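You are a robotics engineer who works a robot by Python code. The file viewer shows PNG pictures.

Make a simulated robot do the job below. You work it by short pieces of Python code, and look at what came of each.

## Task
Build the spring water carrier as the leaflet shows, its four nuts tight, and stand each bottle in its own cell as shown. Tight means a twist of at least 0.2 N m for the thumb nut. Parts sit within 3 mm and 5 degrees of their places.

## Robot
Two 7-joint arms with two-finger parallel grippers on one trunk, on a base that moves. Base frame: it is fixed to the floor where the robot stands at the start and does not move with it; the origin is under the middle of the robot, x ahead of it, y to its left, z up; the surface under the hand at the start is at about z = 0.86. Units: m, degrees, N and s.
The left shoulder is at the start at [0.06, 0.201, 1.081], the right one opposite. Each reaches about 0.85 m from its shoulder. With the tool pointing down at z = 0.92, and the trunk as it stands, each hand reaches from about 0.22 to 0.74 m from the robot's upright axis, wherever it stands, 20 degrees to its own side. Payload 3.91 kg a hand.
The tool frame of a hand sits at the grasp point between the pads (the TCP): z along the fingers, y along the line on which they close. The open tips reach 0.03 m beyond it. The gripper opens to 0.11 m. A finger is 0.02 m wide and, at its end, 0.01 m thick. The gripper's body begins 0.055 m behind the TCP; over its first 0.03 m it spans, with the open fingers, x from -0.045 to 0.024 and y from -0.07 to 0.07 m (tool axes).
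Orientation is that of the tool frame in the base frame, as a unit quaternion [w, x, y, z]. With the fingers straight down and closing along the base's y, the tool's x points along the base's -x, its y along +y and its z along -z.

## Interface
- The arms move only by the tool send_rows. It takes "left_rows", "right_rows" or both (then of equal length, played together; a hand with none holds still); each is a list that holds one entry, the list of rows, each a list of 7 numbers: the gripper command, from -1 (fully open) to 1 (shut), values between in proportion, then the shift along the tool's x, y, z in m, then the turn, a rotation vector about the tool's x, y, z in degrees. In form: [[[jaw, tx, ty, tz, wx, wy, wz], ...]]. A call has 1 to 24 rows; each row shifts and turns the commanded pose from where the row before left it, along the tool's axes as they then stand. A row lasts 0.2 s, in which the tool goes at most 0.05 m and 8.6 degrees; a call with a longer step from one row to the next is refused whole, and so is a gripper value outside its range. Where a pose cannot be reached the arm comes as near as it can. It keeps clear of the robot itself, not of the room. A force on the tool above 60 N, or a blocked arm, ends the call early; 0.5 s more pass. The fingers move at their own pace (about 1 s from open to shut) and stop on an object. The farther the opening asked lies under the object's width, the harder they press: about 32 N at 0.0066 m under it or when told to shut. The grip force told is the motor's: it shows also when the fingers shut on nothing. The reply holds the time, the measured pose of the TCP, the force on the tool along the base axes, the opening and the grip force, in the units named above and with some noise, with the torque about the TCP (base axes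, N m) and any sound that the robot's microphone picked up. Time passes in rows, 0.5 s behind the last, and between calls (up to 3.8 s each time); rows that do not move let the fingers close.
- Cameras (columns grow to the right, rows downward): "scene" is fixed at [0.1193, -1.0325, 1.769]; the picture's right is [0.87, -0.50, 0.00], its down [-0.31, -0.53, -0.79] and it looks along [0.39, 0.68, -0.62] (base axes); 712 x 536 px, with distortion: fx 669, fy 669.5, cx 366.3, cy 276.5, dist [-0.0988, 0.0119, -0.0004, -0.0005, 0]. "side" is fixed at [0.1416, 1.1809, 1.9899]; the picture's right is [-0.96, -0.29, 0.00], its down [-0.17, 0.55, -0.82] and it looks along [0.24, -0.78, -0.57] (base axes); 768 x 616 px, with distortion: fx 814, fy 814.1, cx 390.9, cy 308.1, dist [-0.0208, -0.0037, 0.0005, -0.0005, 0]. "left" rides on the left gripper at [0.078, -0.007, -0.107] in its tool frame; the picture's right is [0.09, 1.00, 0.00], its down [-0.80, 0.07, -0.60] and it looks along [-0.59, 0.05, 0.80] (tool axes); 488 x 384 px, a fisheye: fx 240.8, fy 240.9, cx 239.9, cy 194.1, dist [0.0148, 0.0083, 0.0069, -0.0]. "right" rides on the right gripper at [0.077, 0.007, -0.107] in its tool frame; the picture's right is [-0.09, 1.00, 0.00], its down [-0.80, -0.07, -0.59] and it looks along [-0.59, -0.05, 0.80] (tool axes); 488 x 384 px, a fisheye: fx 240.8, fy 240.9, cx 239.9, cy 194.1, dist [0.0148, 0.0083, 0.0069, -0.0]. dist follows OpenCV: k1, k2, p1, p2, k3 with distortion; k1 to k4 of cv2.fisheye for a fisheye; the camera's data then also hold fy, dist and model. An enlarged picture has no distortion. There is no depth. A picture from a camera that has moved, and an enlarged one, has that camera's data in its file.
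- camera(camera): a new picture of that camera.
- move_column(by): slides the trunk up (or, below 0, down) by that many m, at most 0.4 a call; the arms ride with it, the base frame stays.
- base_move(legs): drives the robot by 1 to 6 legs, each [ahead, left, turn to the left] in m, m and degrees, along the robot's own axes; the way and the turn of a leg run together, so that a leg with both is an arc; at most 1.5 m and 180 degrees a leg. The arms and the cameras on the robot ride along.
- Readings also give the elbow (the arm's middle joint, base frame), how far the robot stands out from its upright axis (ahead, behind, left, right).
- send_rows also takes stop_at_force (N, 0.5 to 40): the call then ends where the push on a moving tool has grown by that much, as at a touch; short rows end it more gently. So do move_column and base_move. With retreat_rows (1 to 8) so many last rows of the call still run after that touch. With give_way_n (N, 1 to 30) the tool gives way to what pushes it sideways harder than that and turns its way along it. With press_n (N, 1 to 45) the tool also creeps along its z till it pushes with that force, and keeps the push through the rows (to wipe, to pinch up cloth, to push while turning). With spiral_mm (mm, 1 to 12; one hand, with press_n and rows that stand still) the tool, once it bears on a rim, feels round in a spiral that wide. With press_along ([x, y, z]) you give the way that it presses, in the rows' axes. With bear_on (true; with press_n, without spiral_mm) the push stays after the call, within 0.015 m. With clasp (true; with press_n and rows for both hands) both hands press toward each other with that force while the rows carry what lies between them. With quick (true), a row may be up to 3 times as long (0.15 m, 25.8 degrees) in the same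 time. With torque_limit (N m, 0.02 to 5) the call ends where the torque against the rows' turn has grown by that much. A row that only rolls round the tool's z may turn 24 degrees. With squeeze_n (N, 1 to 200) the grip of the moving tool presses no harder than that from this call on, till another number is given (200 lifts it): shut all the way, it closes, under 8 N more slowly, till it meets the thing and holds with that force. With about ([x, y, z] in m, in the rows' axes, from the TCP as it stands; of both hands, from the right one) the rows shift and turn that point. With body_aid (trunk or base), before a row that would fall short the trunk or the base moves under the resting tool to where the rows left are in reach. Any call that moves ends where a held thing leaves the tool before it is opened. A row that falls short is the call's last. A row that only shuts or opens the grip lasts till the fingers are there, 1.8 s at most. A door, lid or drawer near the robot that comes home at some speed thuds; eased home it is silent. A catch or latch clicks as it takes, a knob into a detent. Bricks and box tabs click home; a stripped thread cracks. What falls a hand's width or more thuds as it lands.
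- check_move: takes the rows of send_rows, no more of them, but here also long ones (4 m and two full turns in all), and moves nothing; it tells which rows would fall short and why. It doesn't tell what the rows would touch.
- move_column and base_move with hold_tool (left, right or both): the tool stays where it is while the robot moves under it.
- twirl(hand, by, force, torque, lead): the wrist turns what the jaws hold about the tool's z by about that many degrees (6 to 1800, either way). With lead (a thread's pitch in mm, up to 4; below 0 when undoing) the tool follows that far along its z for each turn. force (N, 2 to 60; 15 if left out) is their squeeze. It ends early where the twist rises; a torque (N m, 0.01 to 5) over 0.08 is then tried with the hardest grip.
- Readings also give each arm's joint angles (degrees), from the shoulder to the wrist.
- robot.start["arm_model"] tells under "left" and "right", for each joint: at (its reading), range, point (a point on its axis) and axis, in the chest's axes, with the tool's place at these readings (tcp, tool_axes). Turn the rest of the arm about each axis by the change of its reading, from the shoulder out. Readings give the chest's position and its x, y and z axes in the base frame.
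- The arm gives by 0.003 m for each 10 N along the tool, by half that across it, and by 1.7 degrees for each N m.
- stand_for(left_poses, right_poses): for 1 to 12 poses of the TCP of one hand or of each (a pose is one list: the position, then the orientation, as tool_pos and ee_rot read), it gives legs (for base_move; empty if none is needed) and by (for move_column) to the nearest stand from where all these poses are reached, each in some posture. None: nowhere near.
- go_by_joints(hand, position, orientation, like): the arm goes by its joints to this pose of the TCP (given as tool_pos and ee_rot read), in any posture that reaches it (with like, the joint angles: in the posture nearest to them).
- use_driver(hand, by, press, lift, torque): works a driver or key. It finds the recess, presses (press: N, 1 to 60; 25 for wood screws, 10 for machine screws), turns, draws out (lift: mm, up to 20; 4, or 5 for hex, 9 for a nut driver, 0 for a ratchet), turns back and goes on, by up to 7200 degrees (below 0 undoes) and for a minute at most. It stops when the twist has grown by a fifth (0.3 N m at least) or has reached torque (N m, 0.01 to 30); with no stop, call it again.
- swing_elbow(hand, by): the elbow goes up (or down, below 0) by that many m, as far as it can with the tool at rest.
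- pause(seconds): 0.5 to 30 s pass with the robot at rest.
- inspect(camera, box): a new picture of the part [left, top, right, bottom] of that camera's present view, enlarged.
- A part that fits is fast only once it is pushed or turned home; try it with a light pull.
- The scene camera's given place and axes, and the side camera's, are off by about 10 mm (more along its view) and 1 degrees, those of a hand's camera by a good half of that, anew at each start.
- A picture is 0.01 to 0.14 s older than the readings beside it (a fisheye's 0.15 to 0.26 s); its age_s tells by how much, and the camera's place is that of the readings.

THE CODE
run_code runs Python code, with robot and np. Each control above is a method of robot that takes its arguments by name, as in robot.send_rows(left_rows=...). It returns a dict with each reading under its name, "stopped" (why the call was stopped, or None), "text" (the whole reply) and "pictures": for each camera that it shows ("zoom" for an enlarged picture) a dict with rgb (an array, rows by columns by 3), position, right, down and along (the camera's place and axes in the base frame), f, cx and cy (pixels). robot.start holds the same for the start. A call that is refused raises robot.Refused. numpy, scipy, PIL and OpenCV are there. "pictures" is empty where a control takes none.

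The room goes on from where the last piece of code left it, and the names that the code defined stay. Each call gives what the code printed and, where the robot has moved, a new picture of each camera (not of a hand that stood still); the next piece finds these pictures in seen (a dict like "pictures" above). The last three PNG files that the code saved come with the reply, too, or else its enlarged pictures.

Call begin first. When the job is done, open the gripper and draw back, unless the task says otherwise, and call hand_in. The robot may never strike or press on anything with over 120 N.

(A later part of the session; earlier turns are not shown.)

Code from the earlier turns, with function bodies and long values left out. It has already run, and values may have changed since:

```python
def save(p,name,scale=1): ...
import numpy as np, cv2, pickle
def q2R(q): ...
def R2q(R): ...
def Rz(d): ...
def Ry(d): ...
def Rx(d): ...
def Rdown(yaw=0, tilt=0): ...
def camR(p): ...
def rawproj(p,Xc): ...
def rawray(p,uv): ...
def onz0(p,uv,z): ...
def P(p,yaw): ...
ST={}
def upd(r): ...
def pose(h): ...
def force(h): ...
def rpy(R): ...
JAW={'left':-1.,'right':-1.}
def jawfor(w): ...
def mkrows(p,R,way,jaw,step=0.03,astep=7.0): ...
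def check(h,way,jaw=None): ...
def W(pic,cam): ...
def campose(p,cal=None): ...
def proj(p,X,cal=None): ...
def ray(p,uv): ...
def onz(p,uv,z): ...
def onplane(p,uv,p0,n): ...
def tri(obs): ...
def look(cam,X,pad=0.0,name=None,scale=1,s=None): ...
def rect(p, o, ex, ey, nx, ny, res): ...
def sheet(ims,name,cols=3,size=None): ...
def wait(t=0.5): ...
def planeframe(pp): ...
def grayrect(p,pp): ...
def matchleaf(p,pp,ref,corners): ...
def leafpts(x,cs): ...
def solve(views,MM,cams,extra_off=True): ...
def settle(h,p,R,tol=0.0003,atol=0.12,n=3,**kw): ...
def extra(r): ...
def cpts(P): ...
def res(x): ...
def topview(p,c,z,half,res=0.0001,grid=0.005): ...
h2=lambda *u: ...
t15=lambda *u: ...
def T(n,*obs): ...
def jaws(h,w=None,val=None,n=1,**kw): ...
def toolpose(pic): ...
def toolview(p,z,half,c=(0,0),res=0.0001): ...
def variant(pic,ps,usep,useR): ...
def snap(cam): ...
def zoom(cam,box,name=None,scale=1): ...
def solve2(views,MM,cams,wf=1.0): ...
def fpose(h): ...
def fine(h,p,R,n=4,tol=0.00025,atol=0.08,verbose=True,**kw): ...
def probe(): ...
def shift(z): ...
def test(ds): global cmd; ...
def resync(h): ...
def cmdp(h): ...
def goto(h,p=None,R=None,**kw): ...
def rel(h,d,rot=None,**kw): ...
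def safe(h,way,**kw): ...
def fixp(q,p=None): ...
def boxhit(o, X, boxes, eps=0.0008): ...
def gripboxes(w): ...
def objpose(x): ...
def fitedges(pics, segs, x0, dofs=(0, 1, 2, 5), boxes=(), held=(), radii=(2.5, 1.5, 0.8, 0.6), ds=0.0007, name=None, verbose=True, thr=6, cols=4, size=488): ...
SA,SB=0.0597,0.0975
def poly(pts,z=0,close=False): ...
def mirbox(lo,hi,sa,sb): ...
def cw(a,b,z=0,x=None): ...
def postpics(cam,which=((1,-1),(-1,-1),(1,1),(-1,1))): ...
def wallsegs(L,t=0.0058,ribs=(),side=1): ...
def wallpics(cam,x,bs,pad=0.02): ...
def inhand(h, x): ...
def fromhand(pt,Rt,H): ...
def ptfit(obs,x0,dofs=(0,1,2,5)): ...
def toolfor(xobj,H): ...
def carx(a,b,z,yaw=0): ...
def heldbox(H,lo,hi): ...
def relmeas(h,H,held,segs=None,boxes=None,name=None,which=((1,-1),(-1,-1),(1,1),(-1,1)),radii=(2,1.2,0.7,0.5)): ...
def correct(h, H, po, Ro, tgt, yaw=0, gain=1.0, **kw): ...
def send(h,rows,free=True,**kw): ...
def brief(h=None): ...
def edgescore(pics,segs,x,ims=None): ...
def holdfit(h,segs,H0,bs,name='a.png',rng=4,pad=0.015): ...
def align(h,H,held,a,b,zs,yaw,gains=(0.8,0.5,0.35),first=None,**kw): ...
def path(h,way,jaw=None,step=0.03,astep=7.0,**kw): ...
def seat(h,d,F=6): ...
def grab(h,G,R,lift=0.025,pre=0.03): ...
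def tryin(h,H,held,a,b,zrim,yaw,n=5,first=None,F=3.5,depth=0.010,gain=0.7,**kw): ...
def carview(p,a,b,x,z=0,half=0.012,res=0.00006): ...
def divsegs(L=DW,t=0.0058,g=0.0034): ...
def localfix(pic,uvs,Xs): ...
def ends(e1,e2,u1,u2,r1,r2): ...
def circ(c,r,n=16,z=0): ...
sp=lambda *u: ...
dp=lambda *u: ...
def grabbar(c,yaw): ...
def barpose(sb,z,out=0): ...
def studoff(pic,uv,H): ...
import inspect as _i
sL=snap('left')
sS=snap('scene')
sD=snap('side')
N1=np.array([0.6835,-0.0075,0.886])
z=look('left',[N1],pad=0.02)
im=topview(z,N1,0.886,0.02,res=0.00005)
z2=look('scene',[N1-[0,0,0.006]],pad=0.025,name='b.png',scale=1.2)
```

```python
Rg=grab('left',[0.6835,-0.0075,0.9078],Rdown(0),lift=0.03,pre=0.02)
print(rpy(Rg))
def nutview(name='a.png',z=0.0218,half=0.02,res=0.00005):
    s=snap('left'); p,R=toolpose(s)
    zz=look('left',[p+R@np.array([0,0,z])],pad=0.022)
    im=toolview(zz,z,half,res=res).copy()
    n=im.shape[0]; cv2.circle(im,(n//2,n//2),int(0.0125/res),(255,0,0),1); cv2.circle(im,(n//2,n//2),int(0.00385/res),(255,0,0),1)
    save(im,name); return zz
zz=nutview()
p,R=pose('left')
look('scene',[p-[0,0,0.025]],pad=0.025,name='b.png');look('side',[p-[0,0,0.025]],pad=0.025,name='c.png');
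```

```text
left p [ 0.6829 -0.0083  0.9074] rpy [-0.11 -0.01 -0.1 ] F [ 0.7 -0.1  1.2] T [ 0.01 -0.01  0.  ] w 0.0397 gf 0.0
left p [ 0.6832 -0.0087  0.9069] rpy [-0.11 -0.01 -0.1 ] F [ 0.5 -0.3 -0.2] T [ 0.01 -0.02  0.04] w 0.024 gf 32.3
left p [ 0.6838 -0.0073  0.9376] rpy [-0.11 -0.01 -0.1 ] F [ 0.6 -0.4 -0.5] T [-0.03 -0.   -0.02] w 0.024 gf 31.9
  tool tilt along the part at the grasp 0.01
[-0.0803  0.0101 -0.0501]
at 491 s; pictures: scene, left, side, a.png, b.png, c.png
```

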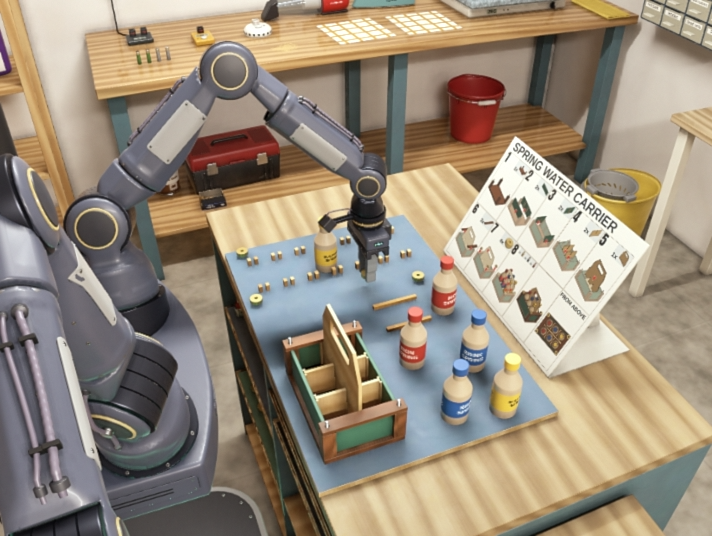

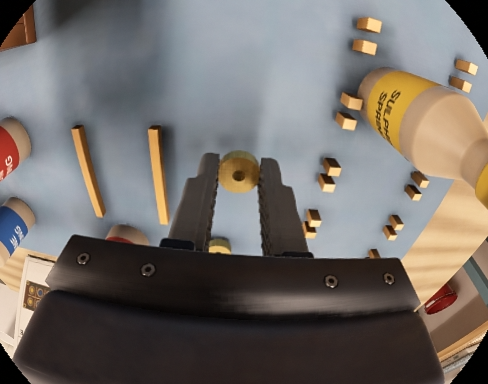

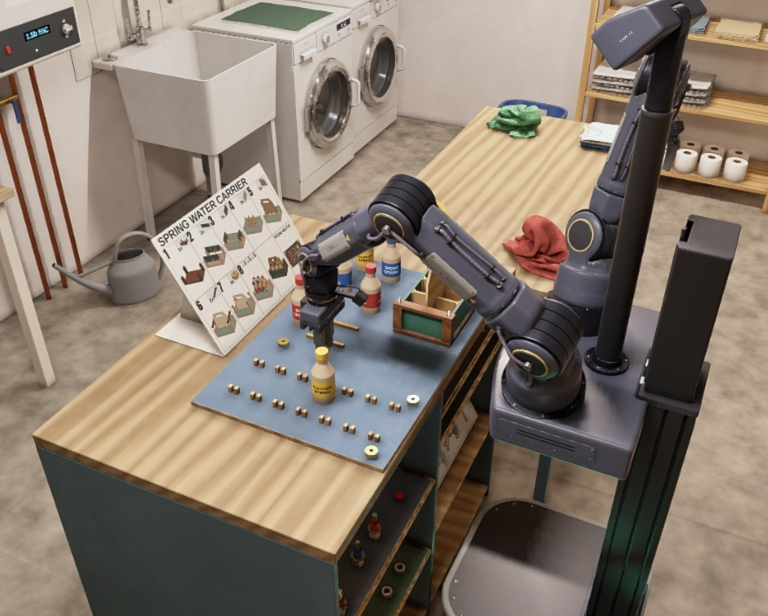

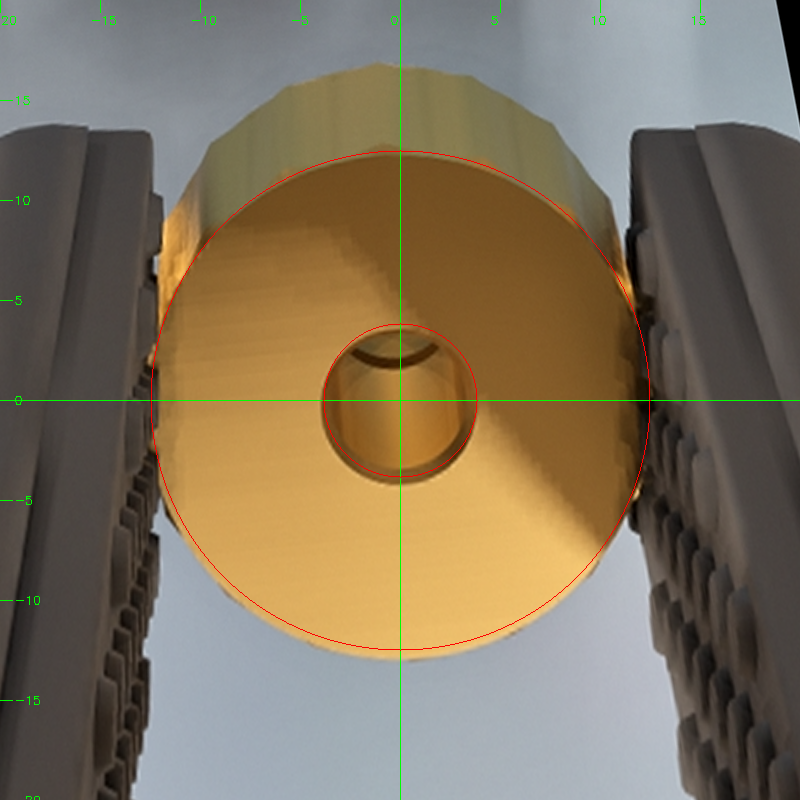

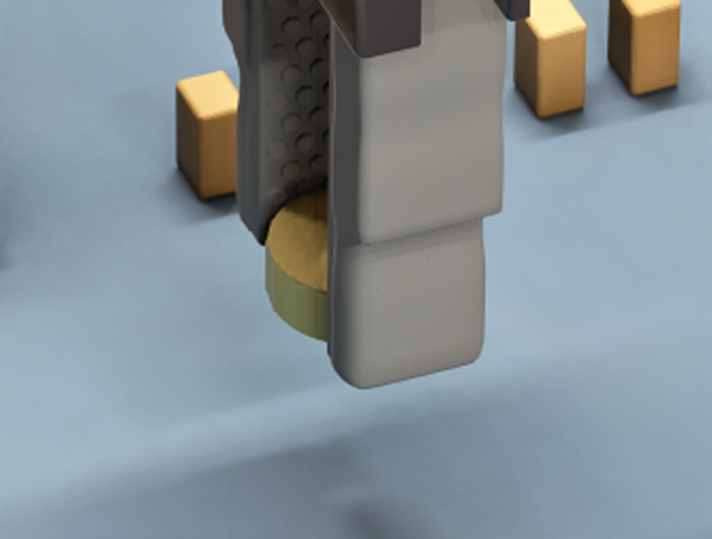

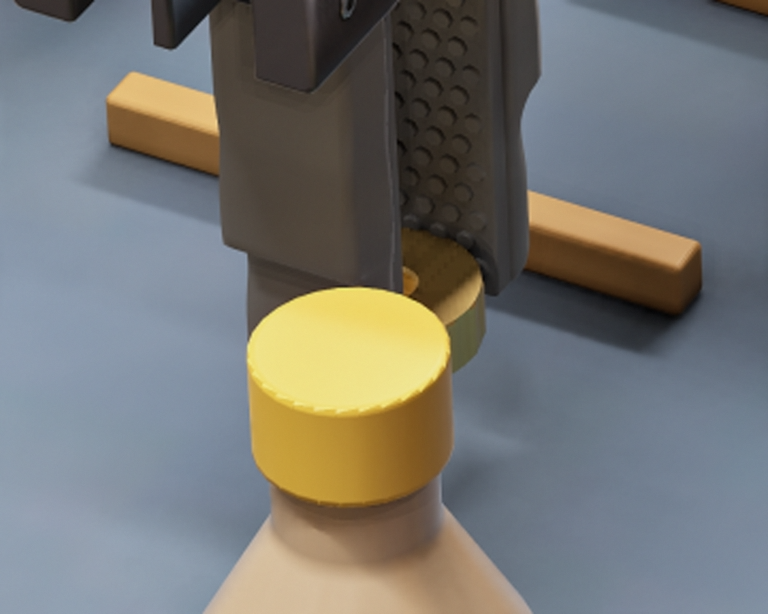

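```python
NB=0.0347  # collar bottom along the tool
S=cw(SA,SB,0.0192); print(S)
safe('left',[(np.array([0.6835,-0.0075,1.06]),Rdown(0)),(np.array([S[0],S[1],1.06]),Rdown(0)),(np.array([S[0],S[1],S[2]+NB+0.035]),Rdown(0))],step=0.03); wait(); brief('left')
def studview(S,name='a.png',half=0.012,res=0.00003):
    zz=look('left',[S],pad=0.016)
    im=topview(zz,S,S[2],half,res=res,grid=0.002).copy(); n=im.shape[0]
    cv2.circle(im,(n//2,n//2),int(0.002/res),(255,0,0),1); cv2.drawMarker(im,(n//2,n//2),(255,0,0),cv2.MARKER_CROSS,14,1)
    save(im,name); print('tool in picture',toolpose(zz)[0], 'cmd',cmdp('left')[0]); return zz
zz=studview(S)
look('side',[S+[0,0,0.015]],pad=0.035,name='c.png');
```

```text
[ 0.5885 -0.1847  0.9635]
left p [ 0.5891 -0.1867  1.0328] rpy [-0.11 -0.01 -0.1 ] F [-0.2  1.1 -0.2] T [ 0.   -0.01  0.02] w 0.024 gf 32.5
tool in picture [ 0.589  -0.1866  1.0331] cmd [ 0.5886 -0.185   1.0331]
at 495 s; pictures: scene, left, side, a.png, c.png
```

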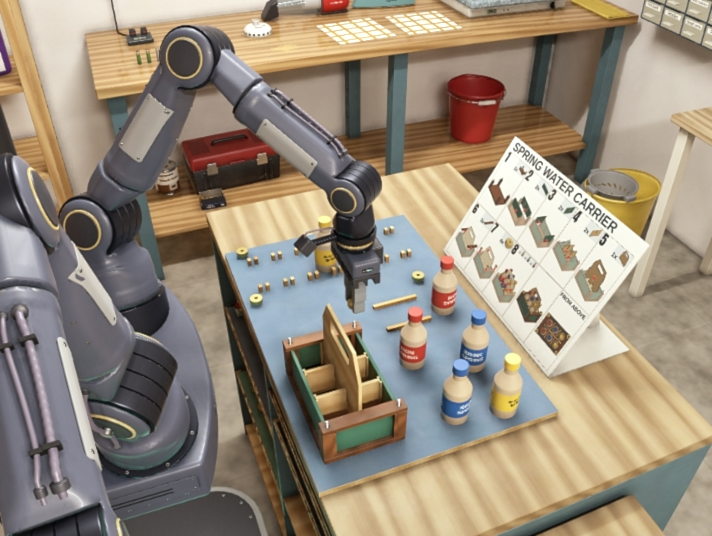

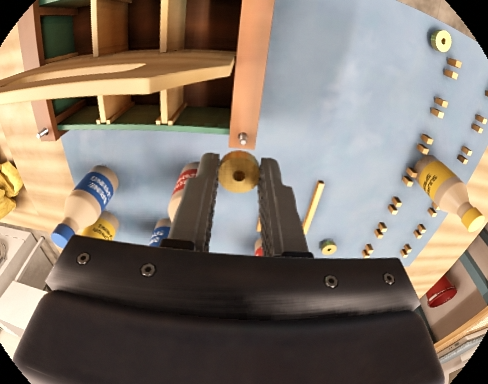

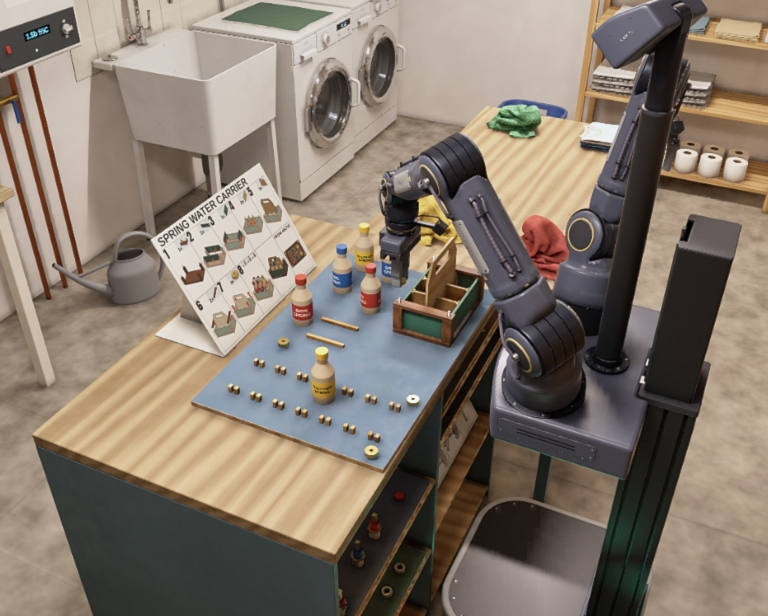

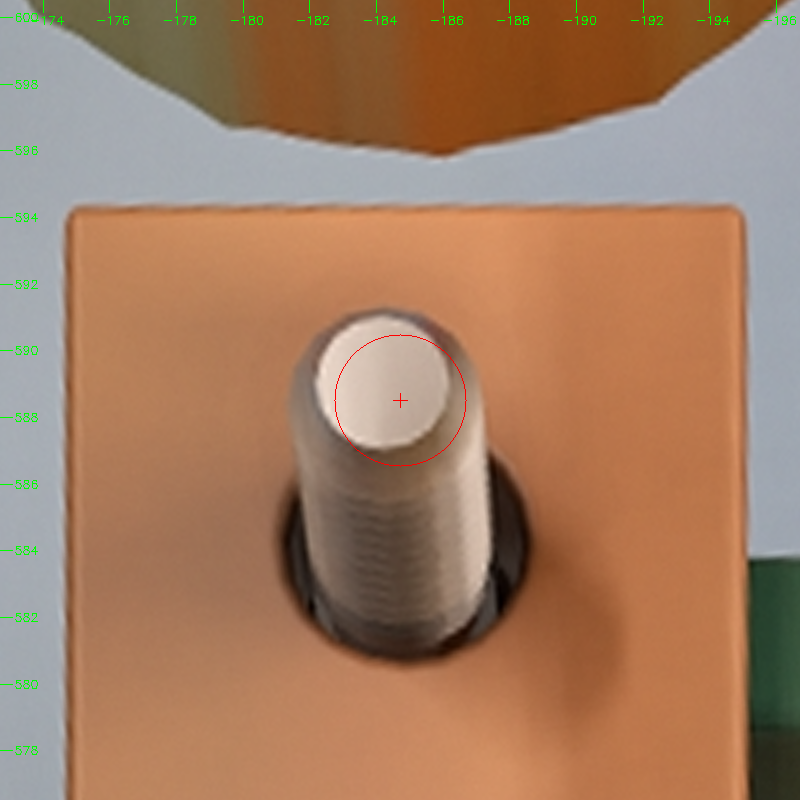

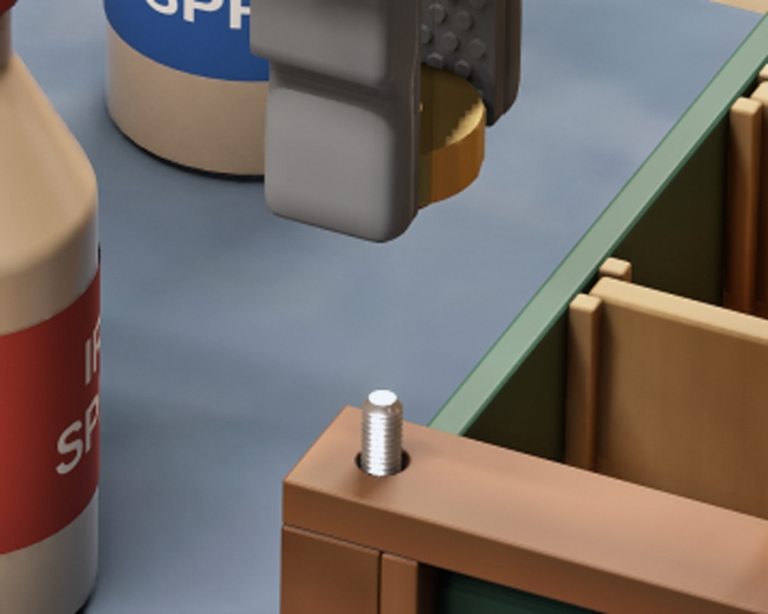

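```python
def studfind(S,zz):
    res=0.00003; half=0.006
    im=topview(zz,S,S[2],half,res=res,grid=0).astype(float); g=im.mean(2)
    n=g.shape[0]; gx=cv2.Sobel(cv2.GaussianBlur(g,(0,0),2),cv2.CV_64F,1,0); gy=cv2.Sobel(cv2.GaussianBlur(g,(0,0),2),cv2.CV_64F,0,1)
    th=np.linspace(0,2*np.pi,48,endpoint=False); best=(-1,)
    r=0.002/res
    cx,cy=np.meshgrid(np.arange(80,n-80,1.),np.arange(80,n-80,1.))
    sc=np.zeros_like(cx)
    for t in th:
        X=(cx+r*np.cos(t)).round().astype(int); Y=(cy+r*np.sin(t)).round().astype(int)
        sc+=np.sqrt(np.abs(gx[Y,X]*np.cos(t)+gy[Y,X]*np.sin(t)))
    k=np.unravel_index(sc.argmax(),sc.shape)
    return np.array([S[0]+half-cy[k]*res,S[1]+half-cx[k]*res,S[2]])
print(studfind(S,zz))
goto('left',np.array([0.5887,-0.1843,S[2]+NB+0.030]),Rdown(0),step=0.01); wait()
for i in range(5):
    zz=look('left',[S],pad=0.016); X=studfind(S,zz); p=toolpose(zz)[0]; print(X,p,((X-p)*1000).round(2)); wait(0.5)
zz=studview(S)
```

```text
[ 0.5891 -0.1842  0.9635]
[ 0.5889 -0.1851  0.9635] [ 0.59   -0.1863  1.028 ] [ -1.11   1.17 -64.51]
[ 0.5888 -0.1851  0.9635] [ 0.59   -0.1863  1.028 ] [ -1.2    1.2  -64.51]
[ 0.5888 -0.1851  0.9635] [ 0.59   -0.1863  1.028 ] [ -1.17   1.2  -64.51]
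[ 0.5888 -0.185   0.9635] [ 0.59   -0.1863  1.028 ] [ -1.17   1.23 -64.51]
[ 0.5888 -0.1851  0.9635] [ 0.59   -0.1863  1.028 ] [ -1.17   1.2  -64.51]
tool in picture [ 0.59   -0.1863  1.028 ] cmd [ 0.589  -0.1847  1.0281]
at 499 s; pictures: scene, left, side, a.png
```

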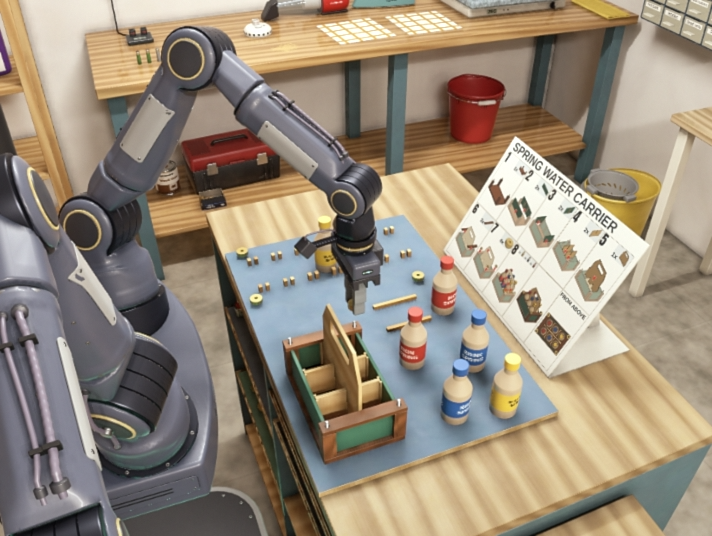

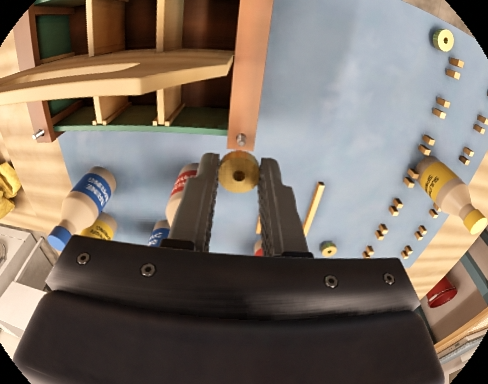

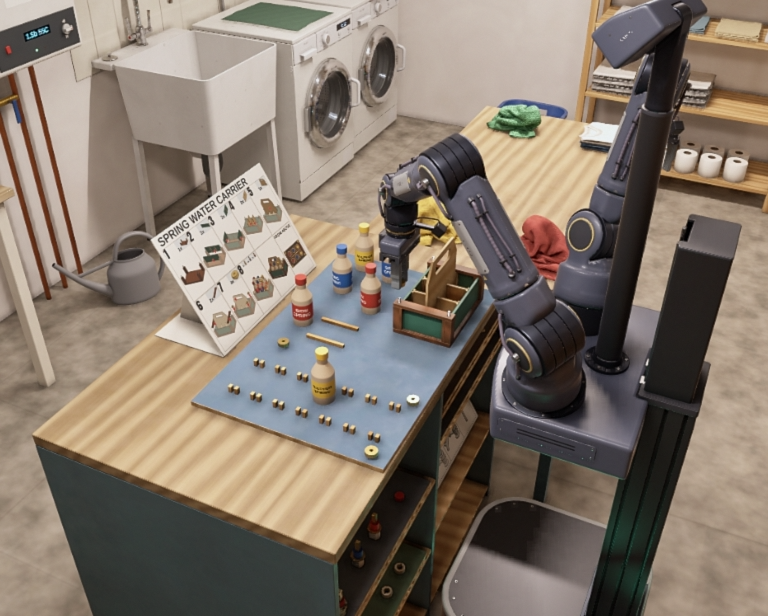

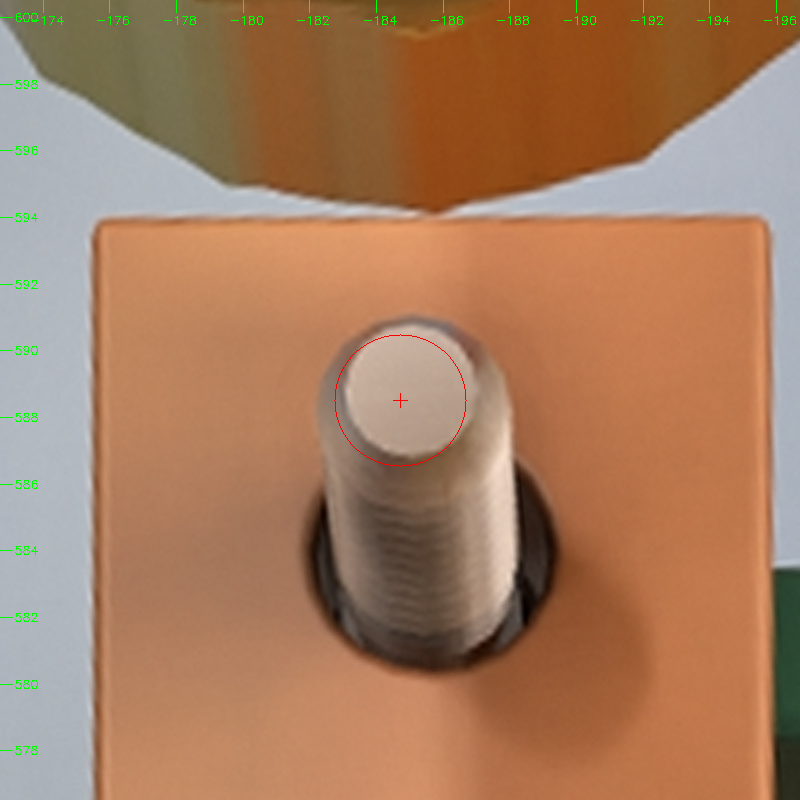

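```python
def servo(S,n=3,tol=0.0006,nutoff=(0,0)):
    for i in range(n+1):
        zz=look('left',[S],pad=0.016); X=studfind(S,zz); p,R=toolpose(zz)
        # where the nut's axis meets the stud's top plane
        q=p+R@np.array([nutoff[0],nutoff[1],0]); q=q+R[:,2]*((S[2]-q[2])/R[2,2])
        q=p+R@np.array([nutoff[0],nutoff[1],NB])
        e=(X-q)[:2]; print('  stud',X[:2].round(4),'err mm',(e*1000).round(2))
        if np.linalg.norm(e)<tol or i==n: return X,e
        rel('left',(e[0]*0.8,e[1]*0.8,0),free=False); wait()
X,e=servo(S)
r=rel('left',(0,0,-0.024),step=0.012,stop_at_force=4,free=False); brief('left')
r=rel('left',(0,0,-0.014),step=0.002,stop_at_force=4,free=False); brief('left'); print(r['stopped'])
wait(); brief('left')
p,R=pose('left'); print('collar bottom over stud top',(p[2]-NB-S[2])*1000)
look('side',[S],pad=0.025,name='c.png'); nutview();
```

```text
stud [ 0.5888 -0.1851] err mm [-1.09  1.16]
  stud [ 0.5894 -0.1841] err mm [0.28 0.49]
left p [ 0.5889 -0.1853  1.0043] rpy [-0.11 -0.01 -0.1 ] F [ 0.1 -0.4 -1.9] T [-0.02  0.04  0.02] w 0.024 gf 32.3
  STOPPED stopped in row 7 (left hand): the force on the tool changed by as much as was asked; the c
left p [ 0.5884 -0.1838  0.9918] rpy [-0.12  0.11 -0.1 ] F [-1.5  0.5 -0.6] T [-0.01  0.06  0.05] w 0.0232 gf 31.8
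stopped in row 7 (left hand): the force on the tool changed by as much as was asked; the commanded pose now lies on the row's line, as far along as the tool got
left p [ 0.5884 -0.1838  0.9918] rpy [-0.12  0.11 -0.1 ] F [-1.5 -0.2 -0.9] T [ 0.02  0.02 -0.04] w 0.0232 gf 31.8
collar bottom over stud top -6.399999999999961
at 504 s; pictures: scene, left, side, c.png, a.png
```

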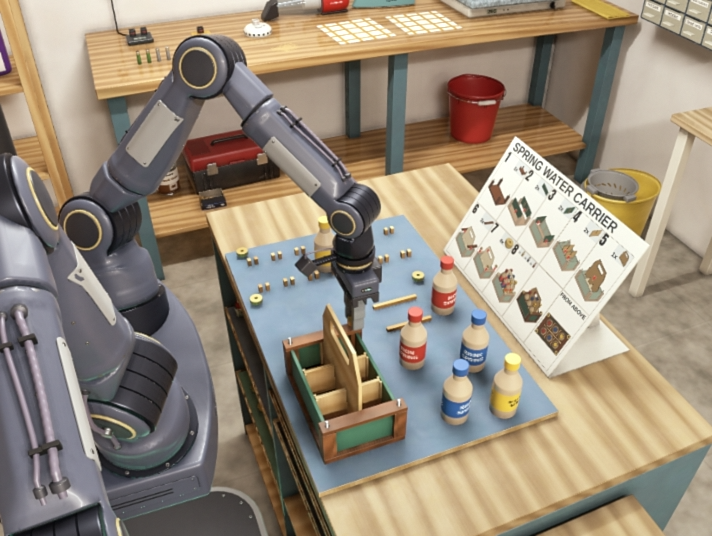

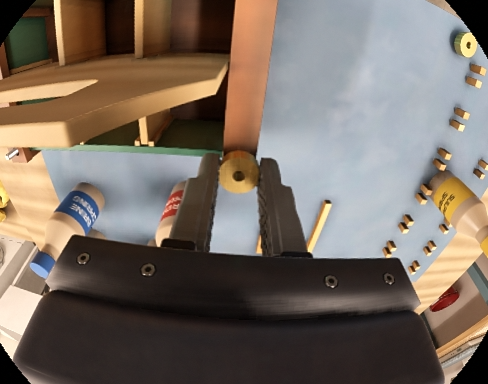

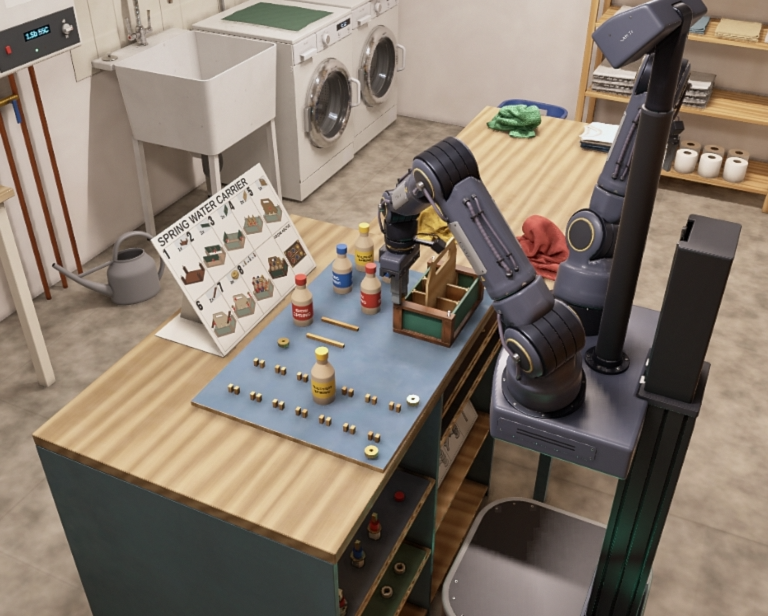

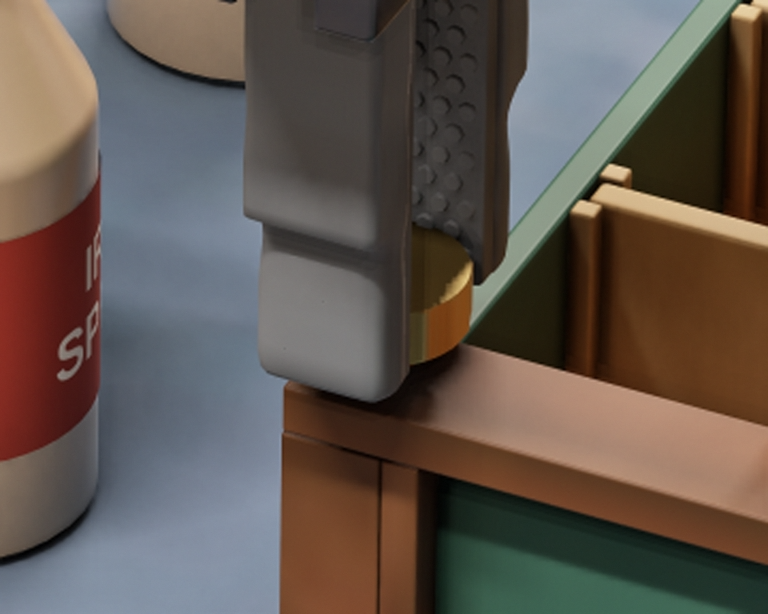

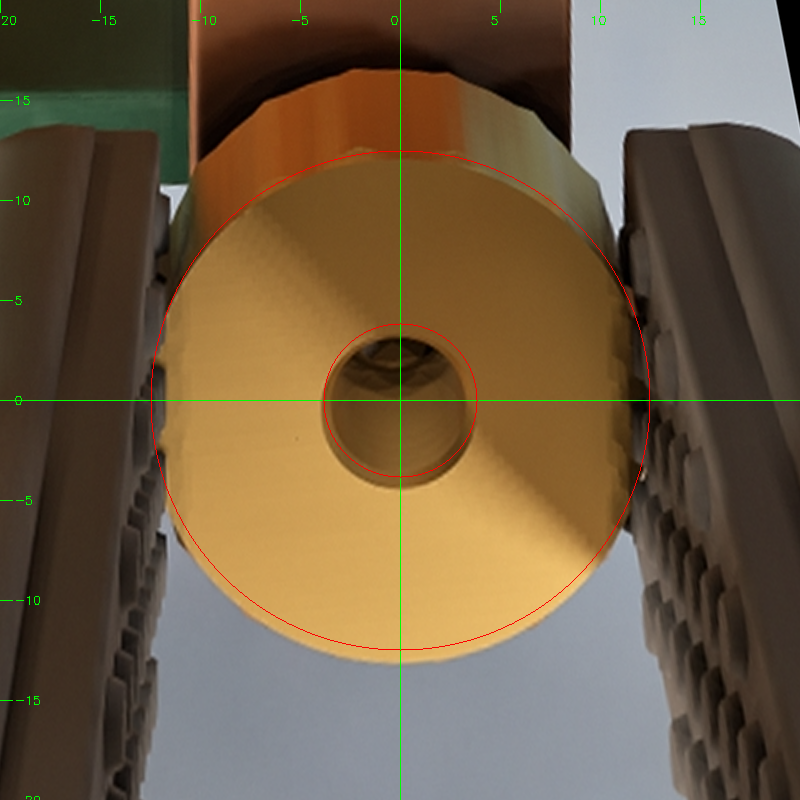

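```python
print(ST["left joints allow a turn about the tool's z of"], ST['left_joint angles'])
r=send('left',[[1,0,0,0,0,0,-12]]*6,free=False,stop_at_force=8); brief('left'); print(r['stopped'])
print(ST["left joints allow a turn about the tool's z of"], ST['left_joint angles'])
r=send('left',[[1,0,0,0,0,0,0]]*3,press_n=3); brief('left')
r=upd(robot.twirl(hand='left',by=80,force=15,torque=0.3,lead=1.0)); print(r['text']); resync('left'); brief('left')
nutview(); look('side',[S],pad=0.025,name='c.png');
```

```text
[250.0, -180.0] [-30.2, 48.0, 1.9, 92.9, -23.4, 52.3, 48.0]
left p [ 0.5885 -0.1859  0.9912] rpy [-0.1   0.06 72.  ] F [ 1.7 -3.2  1.3] T [-0.01  0.06 -0.04] w 0.0248 gf 31.7
None
[320.0, -110.0] [-43.0, 49.1, -16.5, 93.1, -6.3, 49.4, 107.5]
left p [ 0.5885 -0.1859  0.9912] rpy [-0.1   0.06 72.26] F [ 0.4 -3.8  4.1] T [ 0.02  0.09 -0.02] w 0.0248 gf 31.6
time: 512.8
left_tool_pos: [0.5537, -0.2681, 0.9897]
left_ee_rot: [-0.002, 0.142, 0.99, -0.001]
left_ft_force: [0.4, 0.1, 0.2]
left_mean force: [-0.78, -0.63, 0.91]
left_ft_torque: [0.0, 0.0, 0.03]
left_gripper_width: 0.0388
left_finger_force: 0.0
left_joint angles: [-32.4, 47.9, -1.7, 93.1, -20.0, 51.4, 37.8]
left_elbow: [0.4101, -0.0695, 1.3888]
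right_tool_pos: [0.0669, -0.758, 1.1486]
right_ee_rot: [0.002, 0.45, 0.893, -0.001]
right_ft_force: [-0.1, 0.0, -0.1]
right_mean force: [0.22, 0.13, 0.0]
right_ft_torque: [0.01, -0.02, 0.01]
right_gripper_width: 0.1101
right_finger_force: 0.1
right_joint angles: [30.5, -10.8, -55.0, 94.9, -10.3, 71.2, -40.1]
right_elbow: [0.0827, -0.4591, 1.4525]
trunk travel left (down, up): [-0.576, 0.014]
robot x, y, heading: [0.1195, -0.1788, -8.5]
stands out: [0.499, 0.287, 0.296, 0.639]
chest position: [0.1216, -0.1801, 1.1308]
chest axes: [[0.989, -0.1481, -0.001], [0.1481, 0.989, 0.0012], [0.0008, -0.0013, 1.0]]
fingers rolled: 80.0
strokes: 2
left p [ 0.5872 -0.1833  0.9897] rpy [-0.15  0.21 -7.83] F [0.4 0.2 0.2] T [0.   0.   0.03] w 0.0388 gf 0.0
at 513 s; pictures: scene, left, side, a.png, c.png
```

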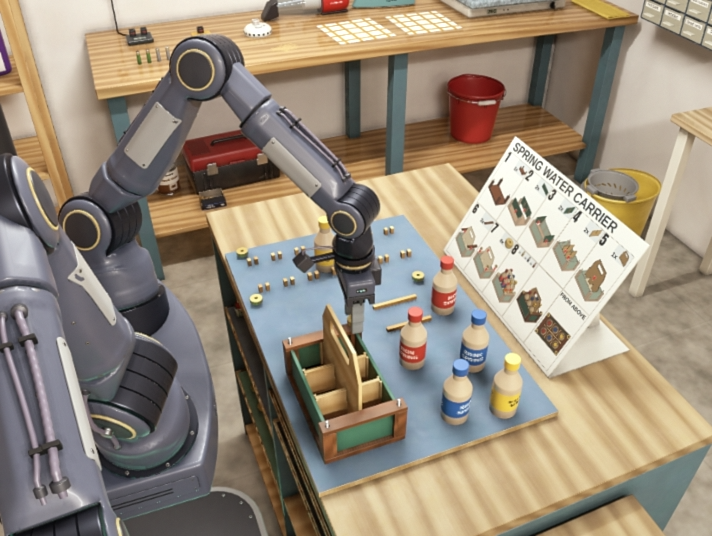

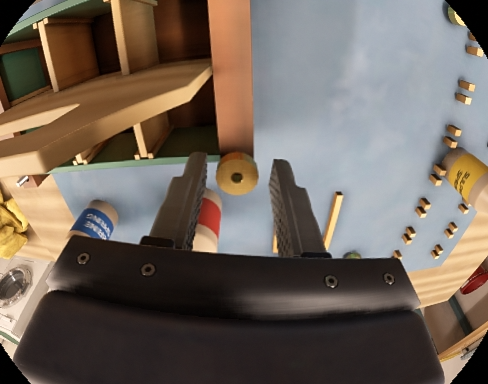

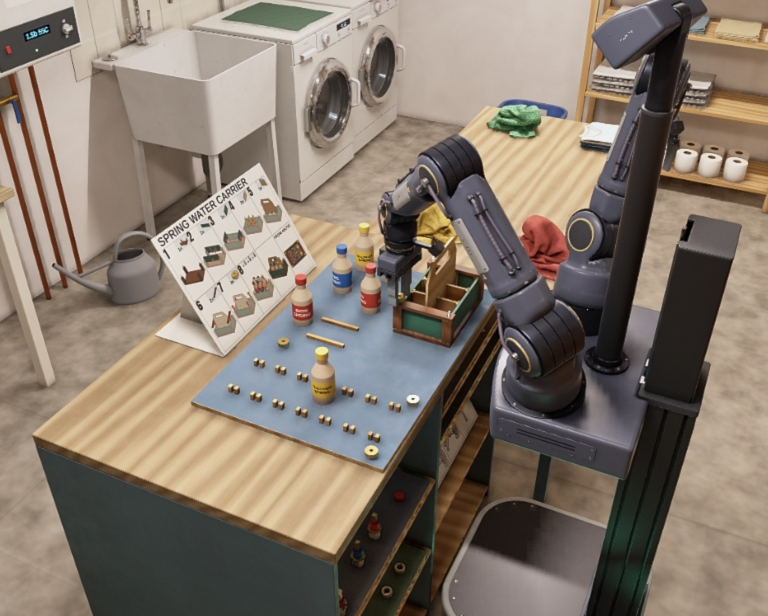

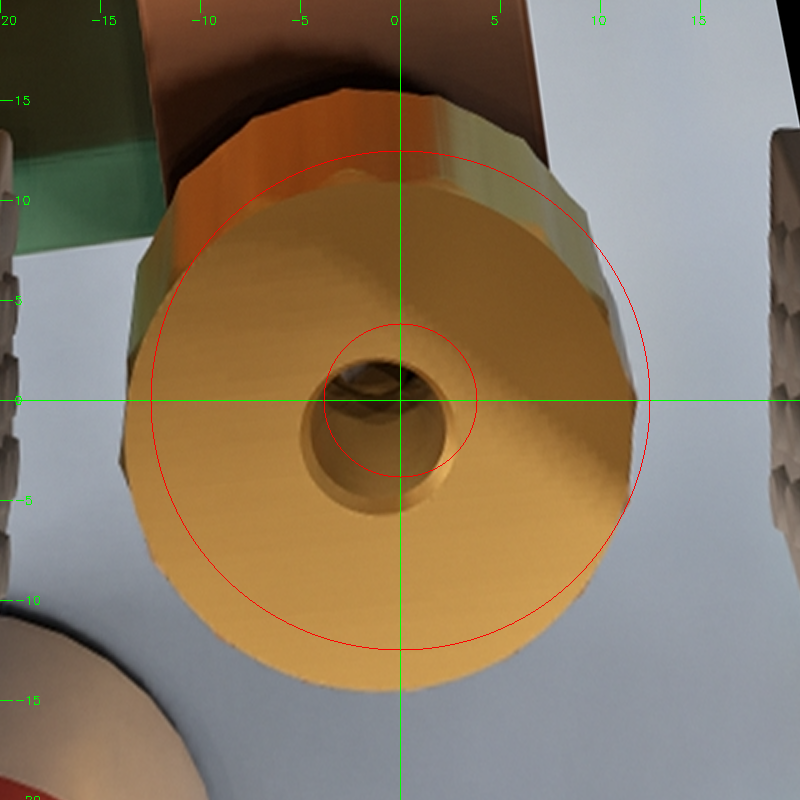

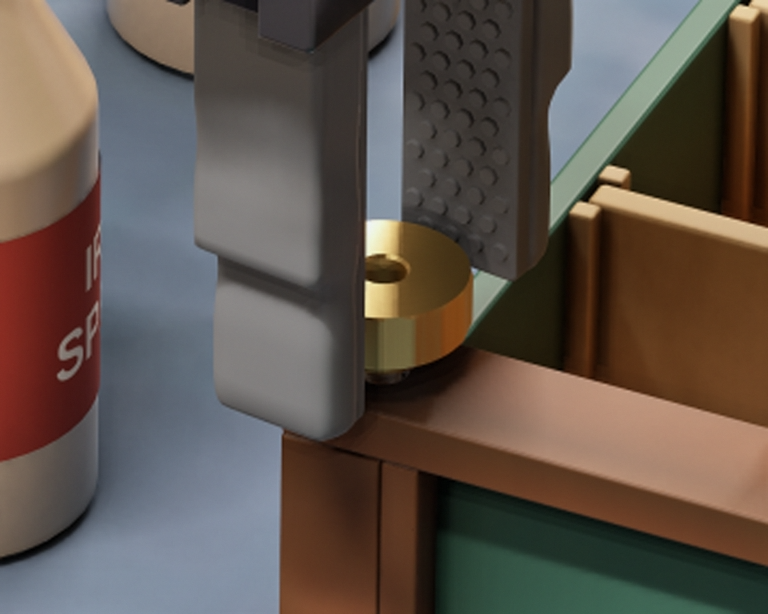

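```python
def circfind(zz,C,radii,half=0.017,res=0.00005,sr=0.004):
    im=topview(zz,C,C[2],half,res=res,grid=0).astype(np.float32); n=im.shape[0]
    b=cv2.GaussianBlur(im,(0,0),1.5); gx=cv2.Sobel(b,cv2.CV_32F,1,0); gy=cv2.Sobel(b,cv2.CV_32F,0,1)
    m=int(sr/res); cx,cy=np.meshgrid(np.arange(n//2-m,n//2+m),np.arange(n//2-m,n//2+m)); sc=np.zeros(cx.shape)
    for r in radii:
        for t in np.linspace(0,2*np.pi,60,endpoint=False):
            X=np.clip((cx+r/res*np.cos(t)).round().astype(int),0,n-1); Y=np.clip((cy+r/res*np.sin(t)).round().astype(int),0,n-1)
            sc+=np.sqrt(np.linalg.norm(gx[Y,X]*np.cos(t)+gy[Y,X]*np.sin(t),axis=-1))
    k=np.unravel_index(sc.argmax(),sc.shape)
    return np.array([C[0]+half-cy[k]*res,C[1]+half-cx[k]*res,C[2]])
def nutrel(dz=0.0212):
    s=snap('left'); p,R=toolpose(s); q=p+R@np.array([0,0,dz])
    zz=look('left',[q],pad=0.022); p,R=toolpose(zz); q=p+R@np.array([0,0,dz])
    X=circfind(zz,q,[0.00388,0.0125]); return X,X-q,zz
def twirl(by,force=15,torque=0.33,lead=1.0,h='left'):
    r=upd(robot.twirl(hand=h,by=by,force=force,torque=torque,lead=lead)); resync(h); JAW[h]=jawfor(0.039)
    ls=[l for l in r['text'].split('\n') if not l.startswith(('time','left_','right_','trunk travel','robot x','stands out','chest ')) and 'joints allow' not in l]
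    p,R=pose(h); print('  twirl:',' | '.join(ls),'stopped',r['stopped'],'p',p,'yaw',rpy(R)[2].round(1),'t',r['time']); return r
NT=0.9704  # nut top
def cycle(XY,NT,yaw0,by,**kw):
    r=goto('left',np.array([XY[0],XY[1],NT+0.0212]),Rdown(yaw0),jaw=jawfor(0.039),astep=20,stop_at_force=None) if False else None
    p,R=cmdp('left'); y=rpy(R)[2]; d=(yaw0-y)
    n=int(np.ceil(abs(d)/22))
    if n: send('left',[[jawfor(0.039),0,0,0,0,0,-d/n]]*n)
    goto('left',np.array([XY[0],XY[1],NT+0.0212]),Rdown(yaw0),jaw=jawfor(0.039)); wait()
    X,e,zz=nutrel(); print('  nut',X.round(4),'rel mm',(e*1000).round(2))
    if np.linalg.norm(e[:2])>0.0007:
        rel('left',(0.85*e[0],0.85*e[1],0),free=False)
    return twirl(by,**kw),X
JAW['left']=jawfor(0.039)
XY=np.array([0.5888,-0.1846])
for i in range(3):
    r,X=cycle(XY,NT,80,100); NT-=100/360*0.001
nutview(); look('side',[S],pad=0.025,name='c.png');
```

```text
nut [ 0.5894 -0.1836  0.9696] rel mm [-0.2   0.95  0.  ]
  twirl: fingers rolled: 100.0 | strokes: 2 stopped None p [ 0.5896 -0.1832  0.9909] yaw -20.6 t 523.1
  nut [ 0.5883 -0.1849  0.971 ] rel mm [-0.35  1.3   0.  ]
  twirl: fingers rolled: 100.0 | strokes: 2 stopped None p [ 0.5884 -0.1829  0.992 ] yaw -19.7 t 533.3
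  nut [ 0.5893 -0.1832  0.9695] rel mm [-0.1  1.7  0. ]
  twirl: fingers rolled: 100.0 | strokes: 2 stopped None p [ 0.5885 -0.1842  0.9906] yaw -20.3 t 543.3
at 543 s; pictures: scene, left, side, a.png, c.png
```

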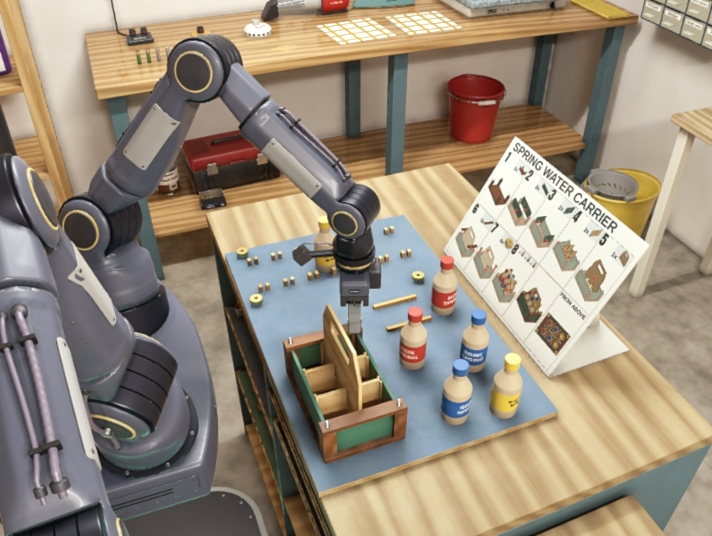

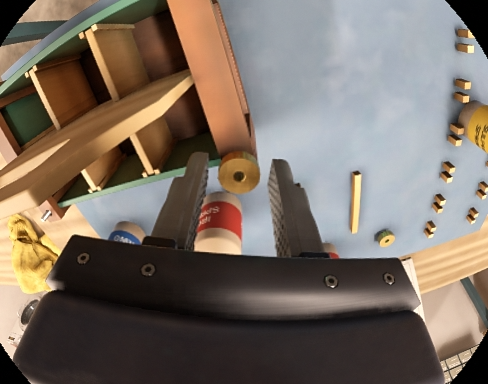

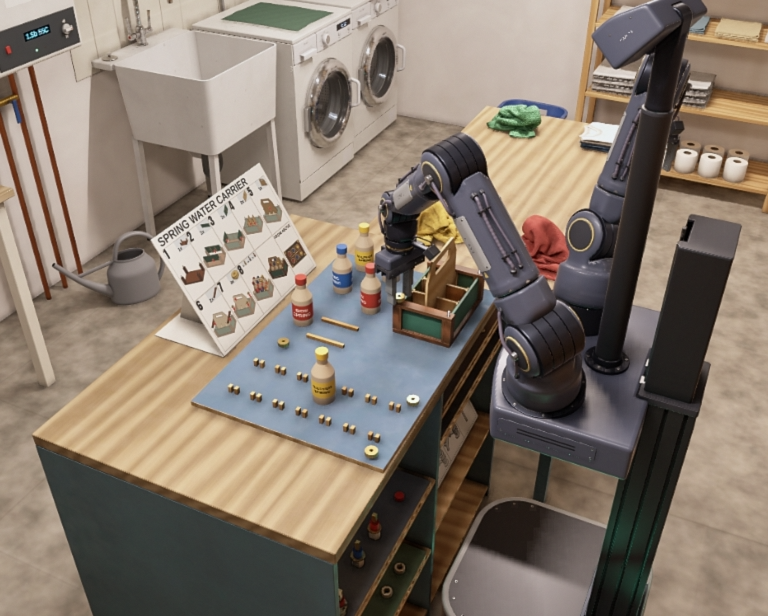

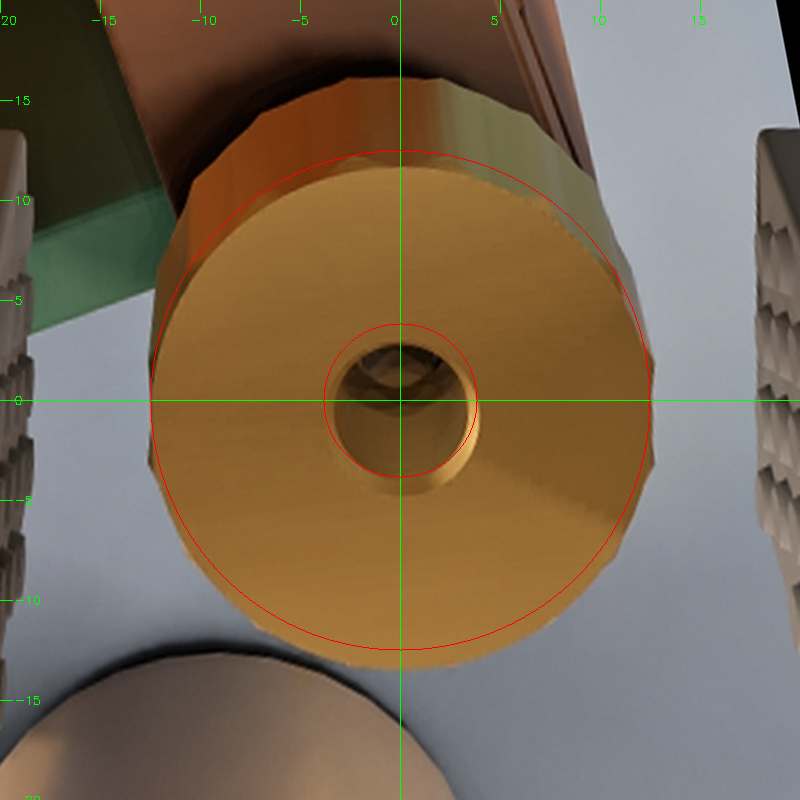

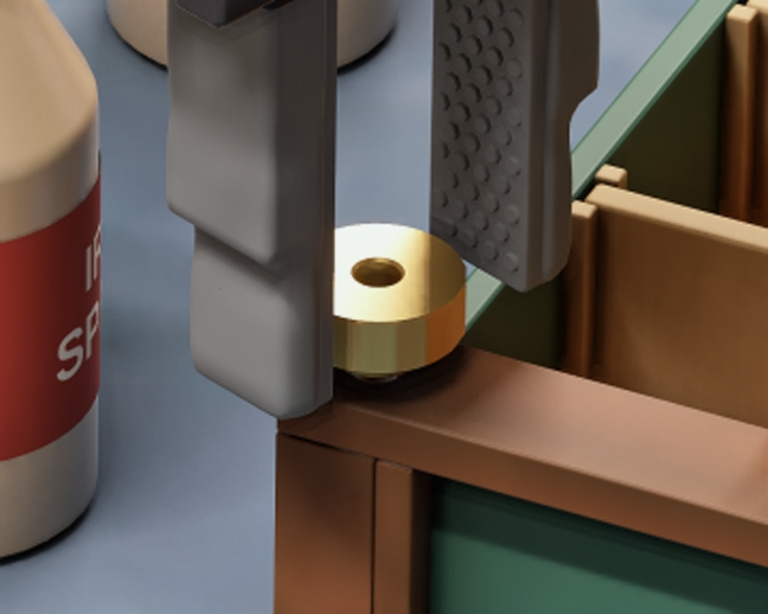

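```python
def cycle(XY,NT,yaw0,by,**kw):
    p,R=cmdp('left'); y=rpy(R)[2]; d=(yaw0-y+180)%360-180
    n=int(np.ceil(abs(d)/22))
    if n and abs(d)>3: send('left',[[jawfor(0.039),0,0,0,0,0,-d/n]]*n)
    goto('left',np.array([XY[0],XY[1],NT+0.0212]),Rdown(yaw0),jaw=jawfor(0.039)); wait()
    X,e,zz=nutrel(0.0208); print('  nut',X.round(4),'rel mm',(e*1000).round(2),end='')
    if np.linalg.norm(e[:2])>0.0035: raise Exception('nut off')
    if np.linalg.norm(e[:2])>0.0007:
        rel('left',(0.8*e[0],0.8*e[1],0),free=False)
    return twirl(by,**kw),X
XY=np.array([0.5892,-0.1840])
for i in range(16):
    r,X=cycle(XY,NT,80,100); XY=0.6*XY+0.4*X[:2]
    m=float(r['fingers rolled']); NT-=m/360*0.001
    if m<99 or r['stopped'] or len([l for l in r['text'].split('\n')])>27+3: print(r['text'][-400:]); break
print(NT,XY)
nutview(); look('side',[S],pad=0.025,name='c.png');
```

```text
nut [ 0.5897 -0.1841  0.9707] rel mm [-0.05 -0.85  0.  ]  twirl: fingers rolled: 100.0 | strokes: 2 stopped None p [ 0.5894 -0.1827  0.9929] yaw -19.9 t 553.9
  nut [ 0.5912 -0.1836  0.9685] rel mm [0.45 0.9  0.  ]  twirl: fingers rolled: 100.0 | strokes: 2 stopped None p [ 0.589  -0.1837  0.9896] yaw -20.2 t 565.0
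  nut [ 0.5901 -0.184   0.9688] rel mm [-0.1   0.25  0.  ]  twirl: fingers rolled: 100.0 | strokes: 2 stopped None p [ 0.5911 -0.185   0.9891] yaw -20.2 t 574.5
  nut [ 0.5907 -0.183   0.9683] rel mm [ 0.2 -0.5  0. ]  twirl: fingers rolled: 100.0 | strokes: 2 stopped None p [ 0.5907 -0.1834  0.9893] yaw -20.1 t 584.2
  nut [ 0.5905 -0.1839  0.9695] rel mm [-0.45 -0.4   0.  ]  twirl: fingers rolled: 100.0 | strokes: 2 stopped None p [ 0.5924 -0.1825  0.9895] yaw -19.9 t 594.0
  nut [ 0.5904 -0.1834  0.9686] rel mm [1.05 1.35 0.  ]  twirl: fingers rolled: 100.0 | strokes: 2 stopped None p [ 0.59   -0.1833  0.9893] yaw -20.3 t 604.5
  nut [ 0.5907 -0.1836  0.9679] rel mm [0.7  0.65 0.  ]  twirl: fingers rolled: 100.0 | strokes: 2 stopped None p [ 0.5912 -0.1838  0.9892] yaw -20.2 t 614.5
  nut [ 0.591  -0.1836  0.9678] rel mm [ 0.45 -0.3   0.  ]  twirl: fingers rolled: 100.0 | strokes: 2 stopped None p [ 0.5896 -0.1838  0.9874] yaw -19.7 t 624.4
  nut [ 0.5899 -0.1831  0.9685] rel mm [-0.3  -0.55  0.  ]  twirl: fingers rolled: 100.0 | strokes: 2 stopped None p [ 0.5891 -0.1836  0.9889] yaw -20.0 t 634.2
  nut [ 0.5895 -0.1829  0.9678] rel mm [-0.45  0.65  0.  ]  twirl: fingers rolled: 100.0 | strokes: 2 stopped None p [ 0.5894 -0.1828  0.9879] yaw -20.2 t 644.7
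  nut [ 0.5907 -0.183   0.9674] rel mm [ 1.4 -0.2  0. ]  twirl: fingers rolled: 100.0 | strokes: 2 stopped None p [ 0.5904 -0.1839  0.9868] yaw -20.4 t 655.0
  nut [ 0.5906 -0.1833  0.9678] rel mm [-0.2  -2.35  0.  ]  twirl: fingers rolled: 100.0 | strokes: 2 stopped None p [ 0.589  -0.1828  0.9894] yaw -20.3 t 665.7
  nut [ 0.59   -0.1838  0.9666] rel mm [ 0.1 -0.5  0. ]  twirl: fingers rolled: 100.0 | strokes: 2 stopped None p [ 0.5906 -0.1829  0.9886] yaw -20.0 t 676.6
  nut [ 0.5907 -0.1829  0.9654] rel mm [-0.45  1.15  0.  ]  twirl: fingers rolled: 100.0 | strokes: 2 stopped None p [ 0.5896 -0.1828  0.9864] yaw -20.1 t 687.5
  nut [ 0.5911 -0.183   0.9659] rel mm [0.05 1.1  0.  ]  twirl: fingers rolled: 100.0 | strokes: 2 stopped None p [ 0.5913 -0.1828  0.9868] yaw -20.3 t 698.6
  nut [ 0.5905 -0.1825  0.9654] rel mm [1.65 0.4  0.  ]  twirl: fingers rolled: 100.0 | strokes: 2 stopped None p [ 0.5913 -0.1838  0.9875] yaw -20.2 t 709.3
0.9651222222222214 [ 0.5906 -0.1829]
at 709 s; pictures: scene, left, side, a.png, c.png
```

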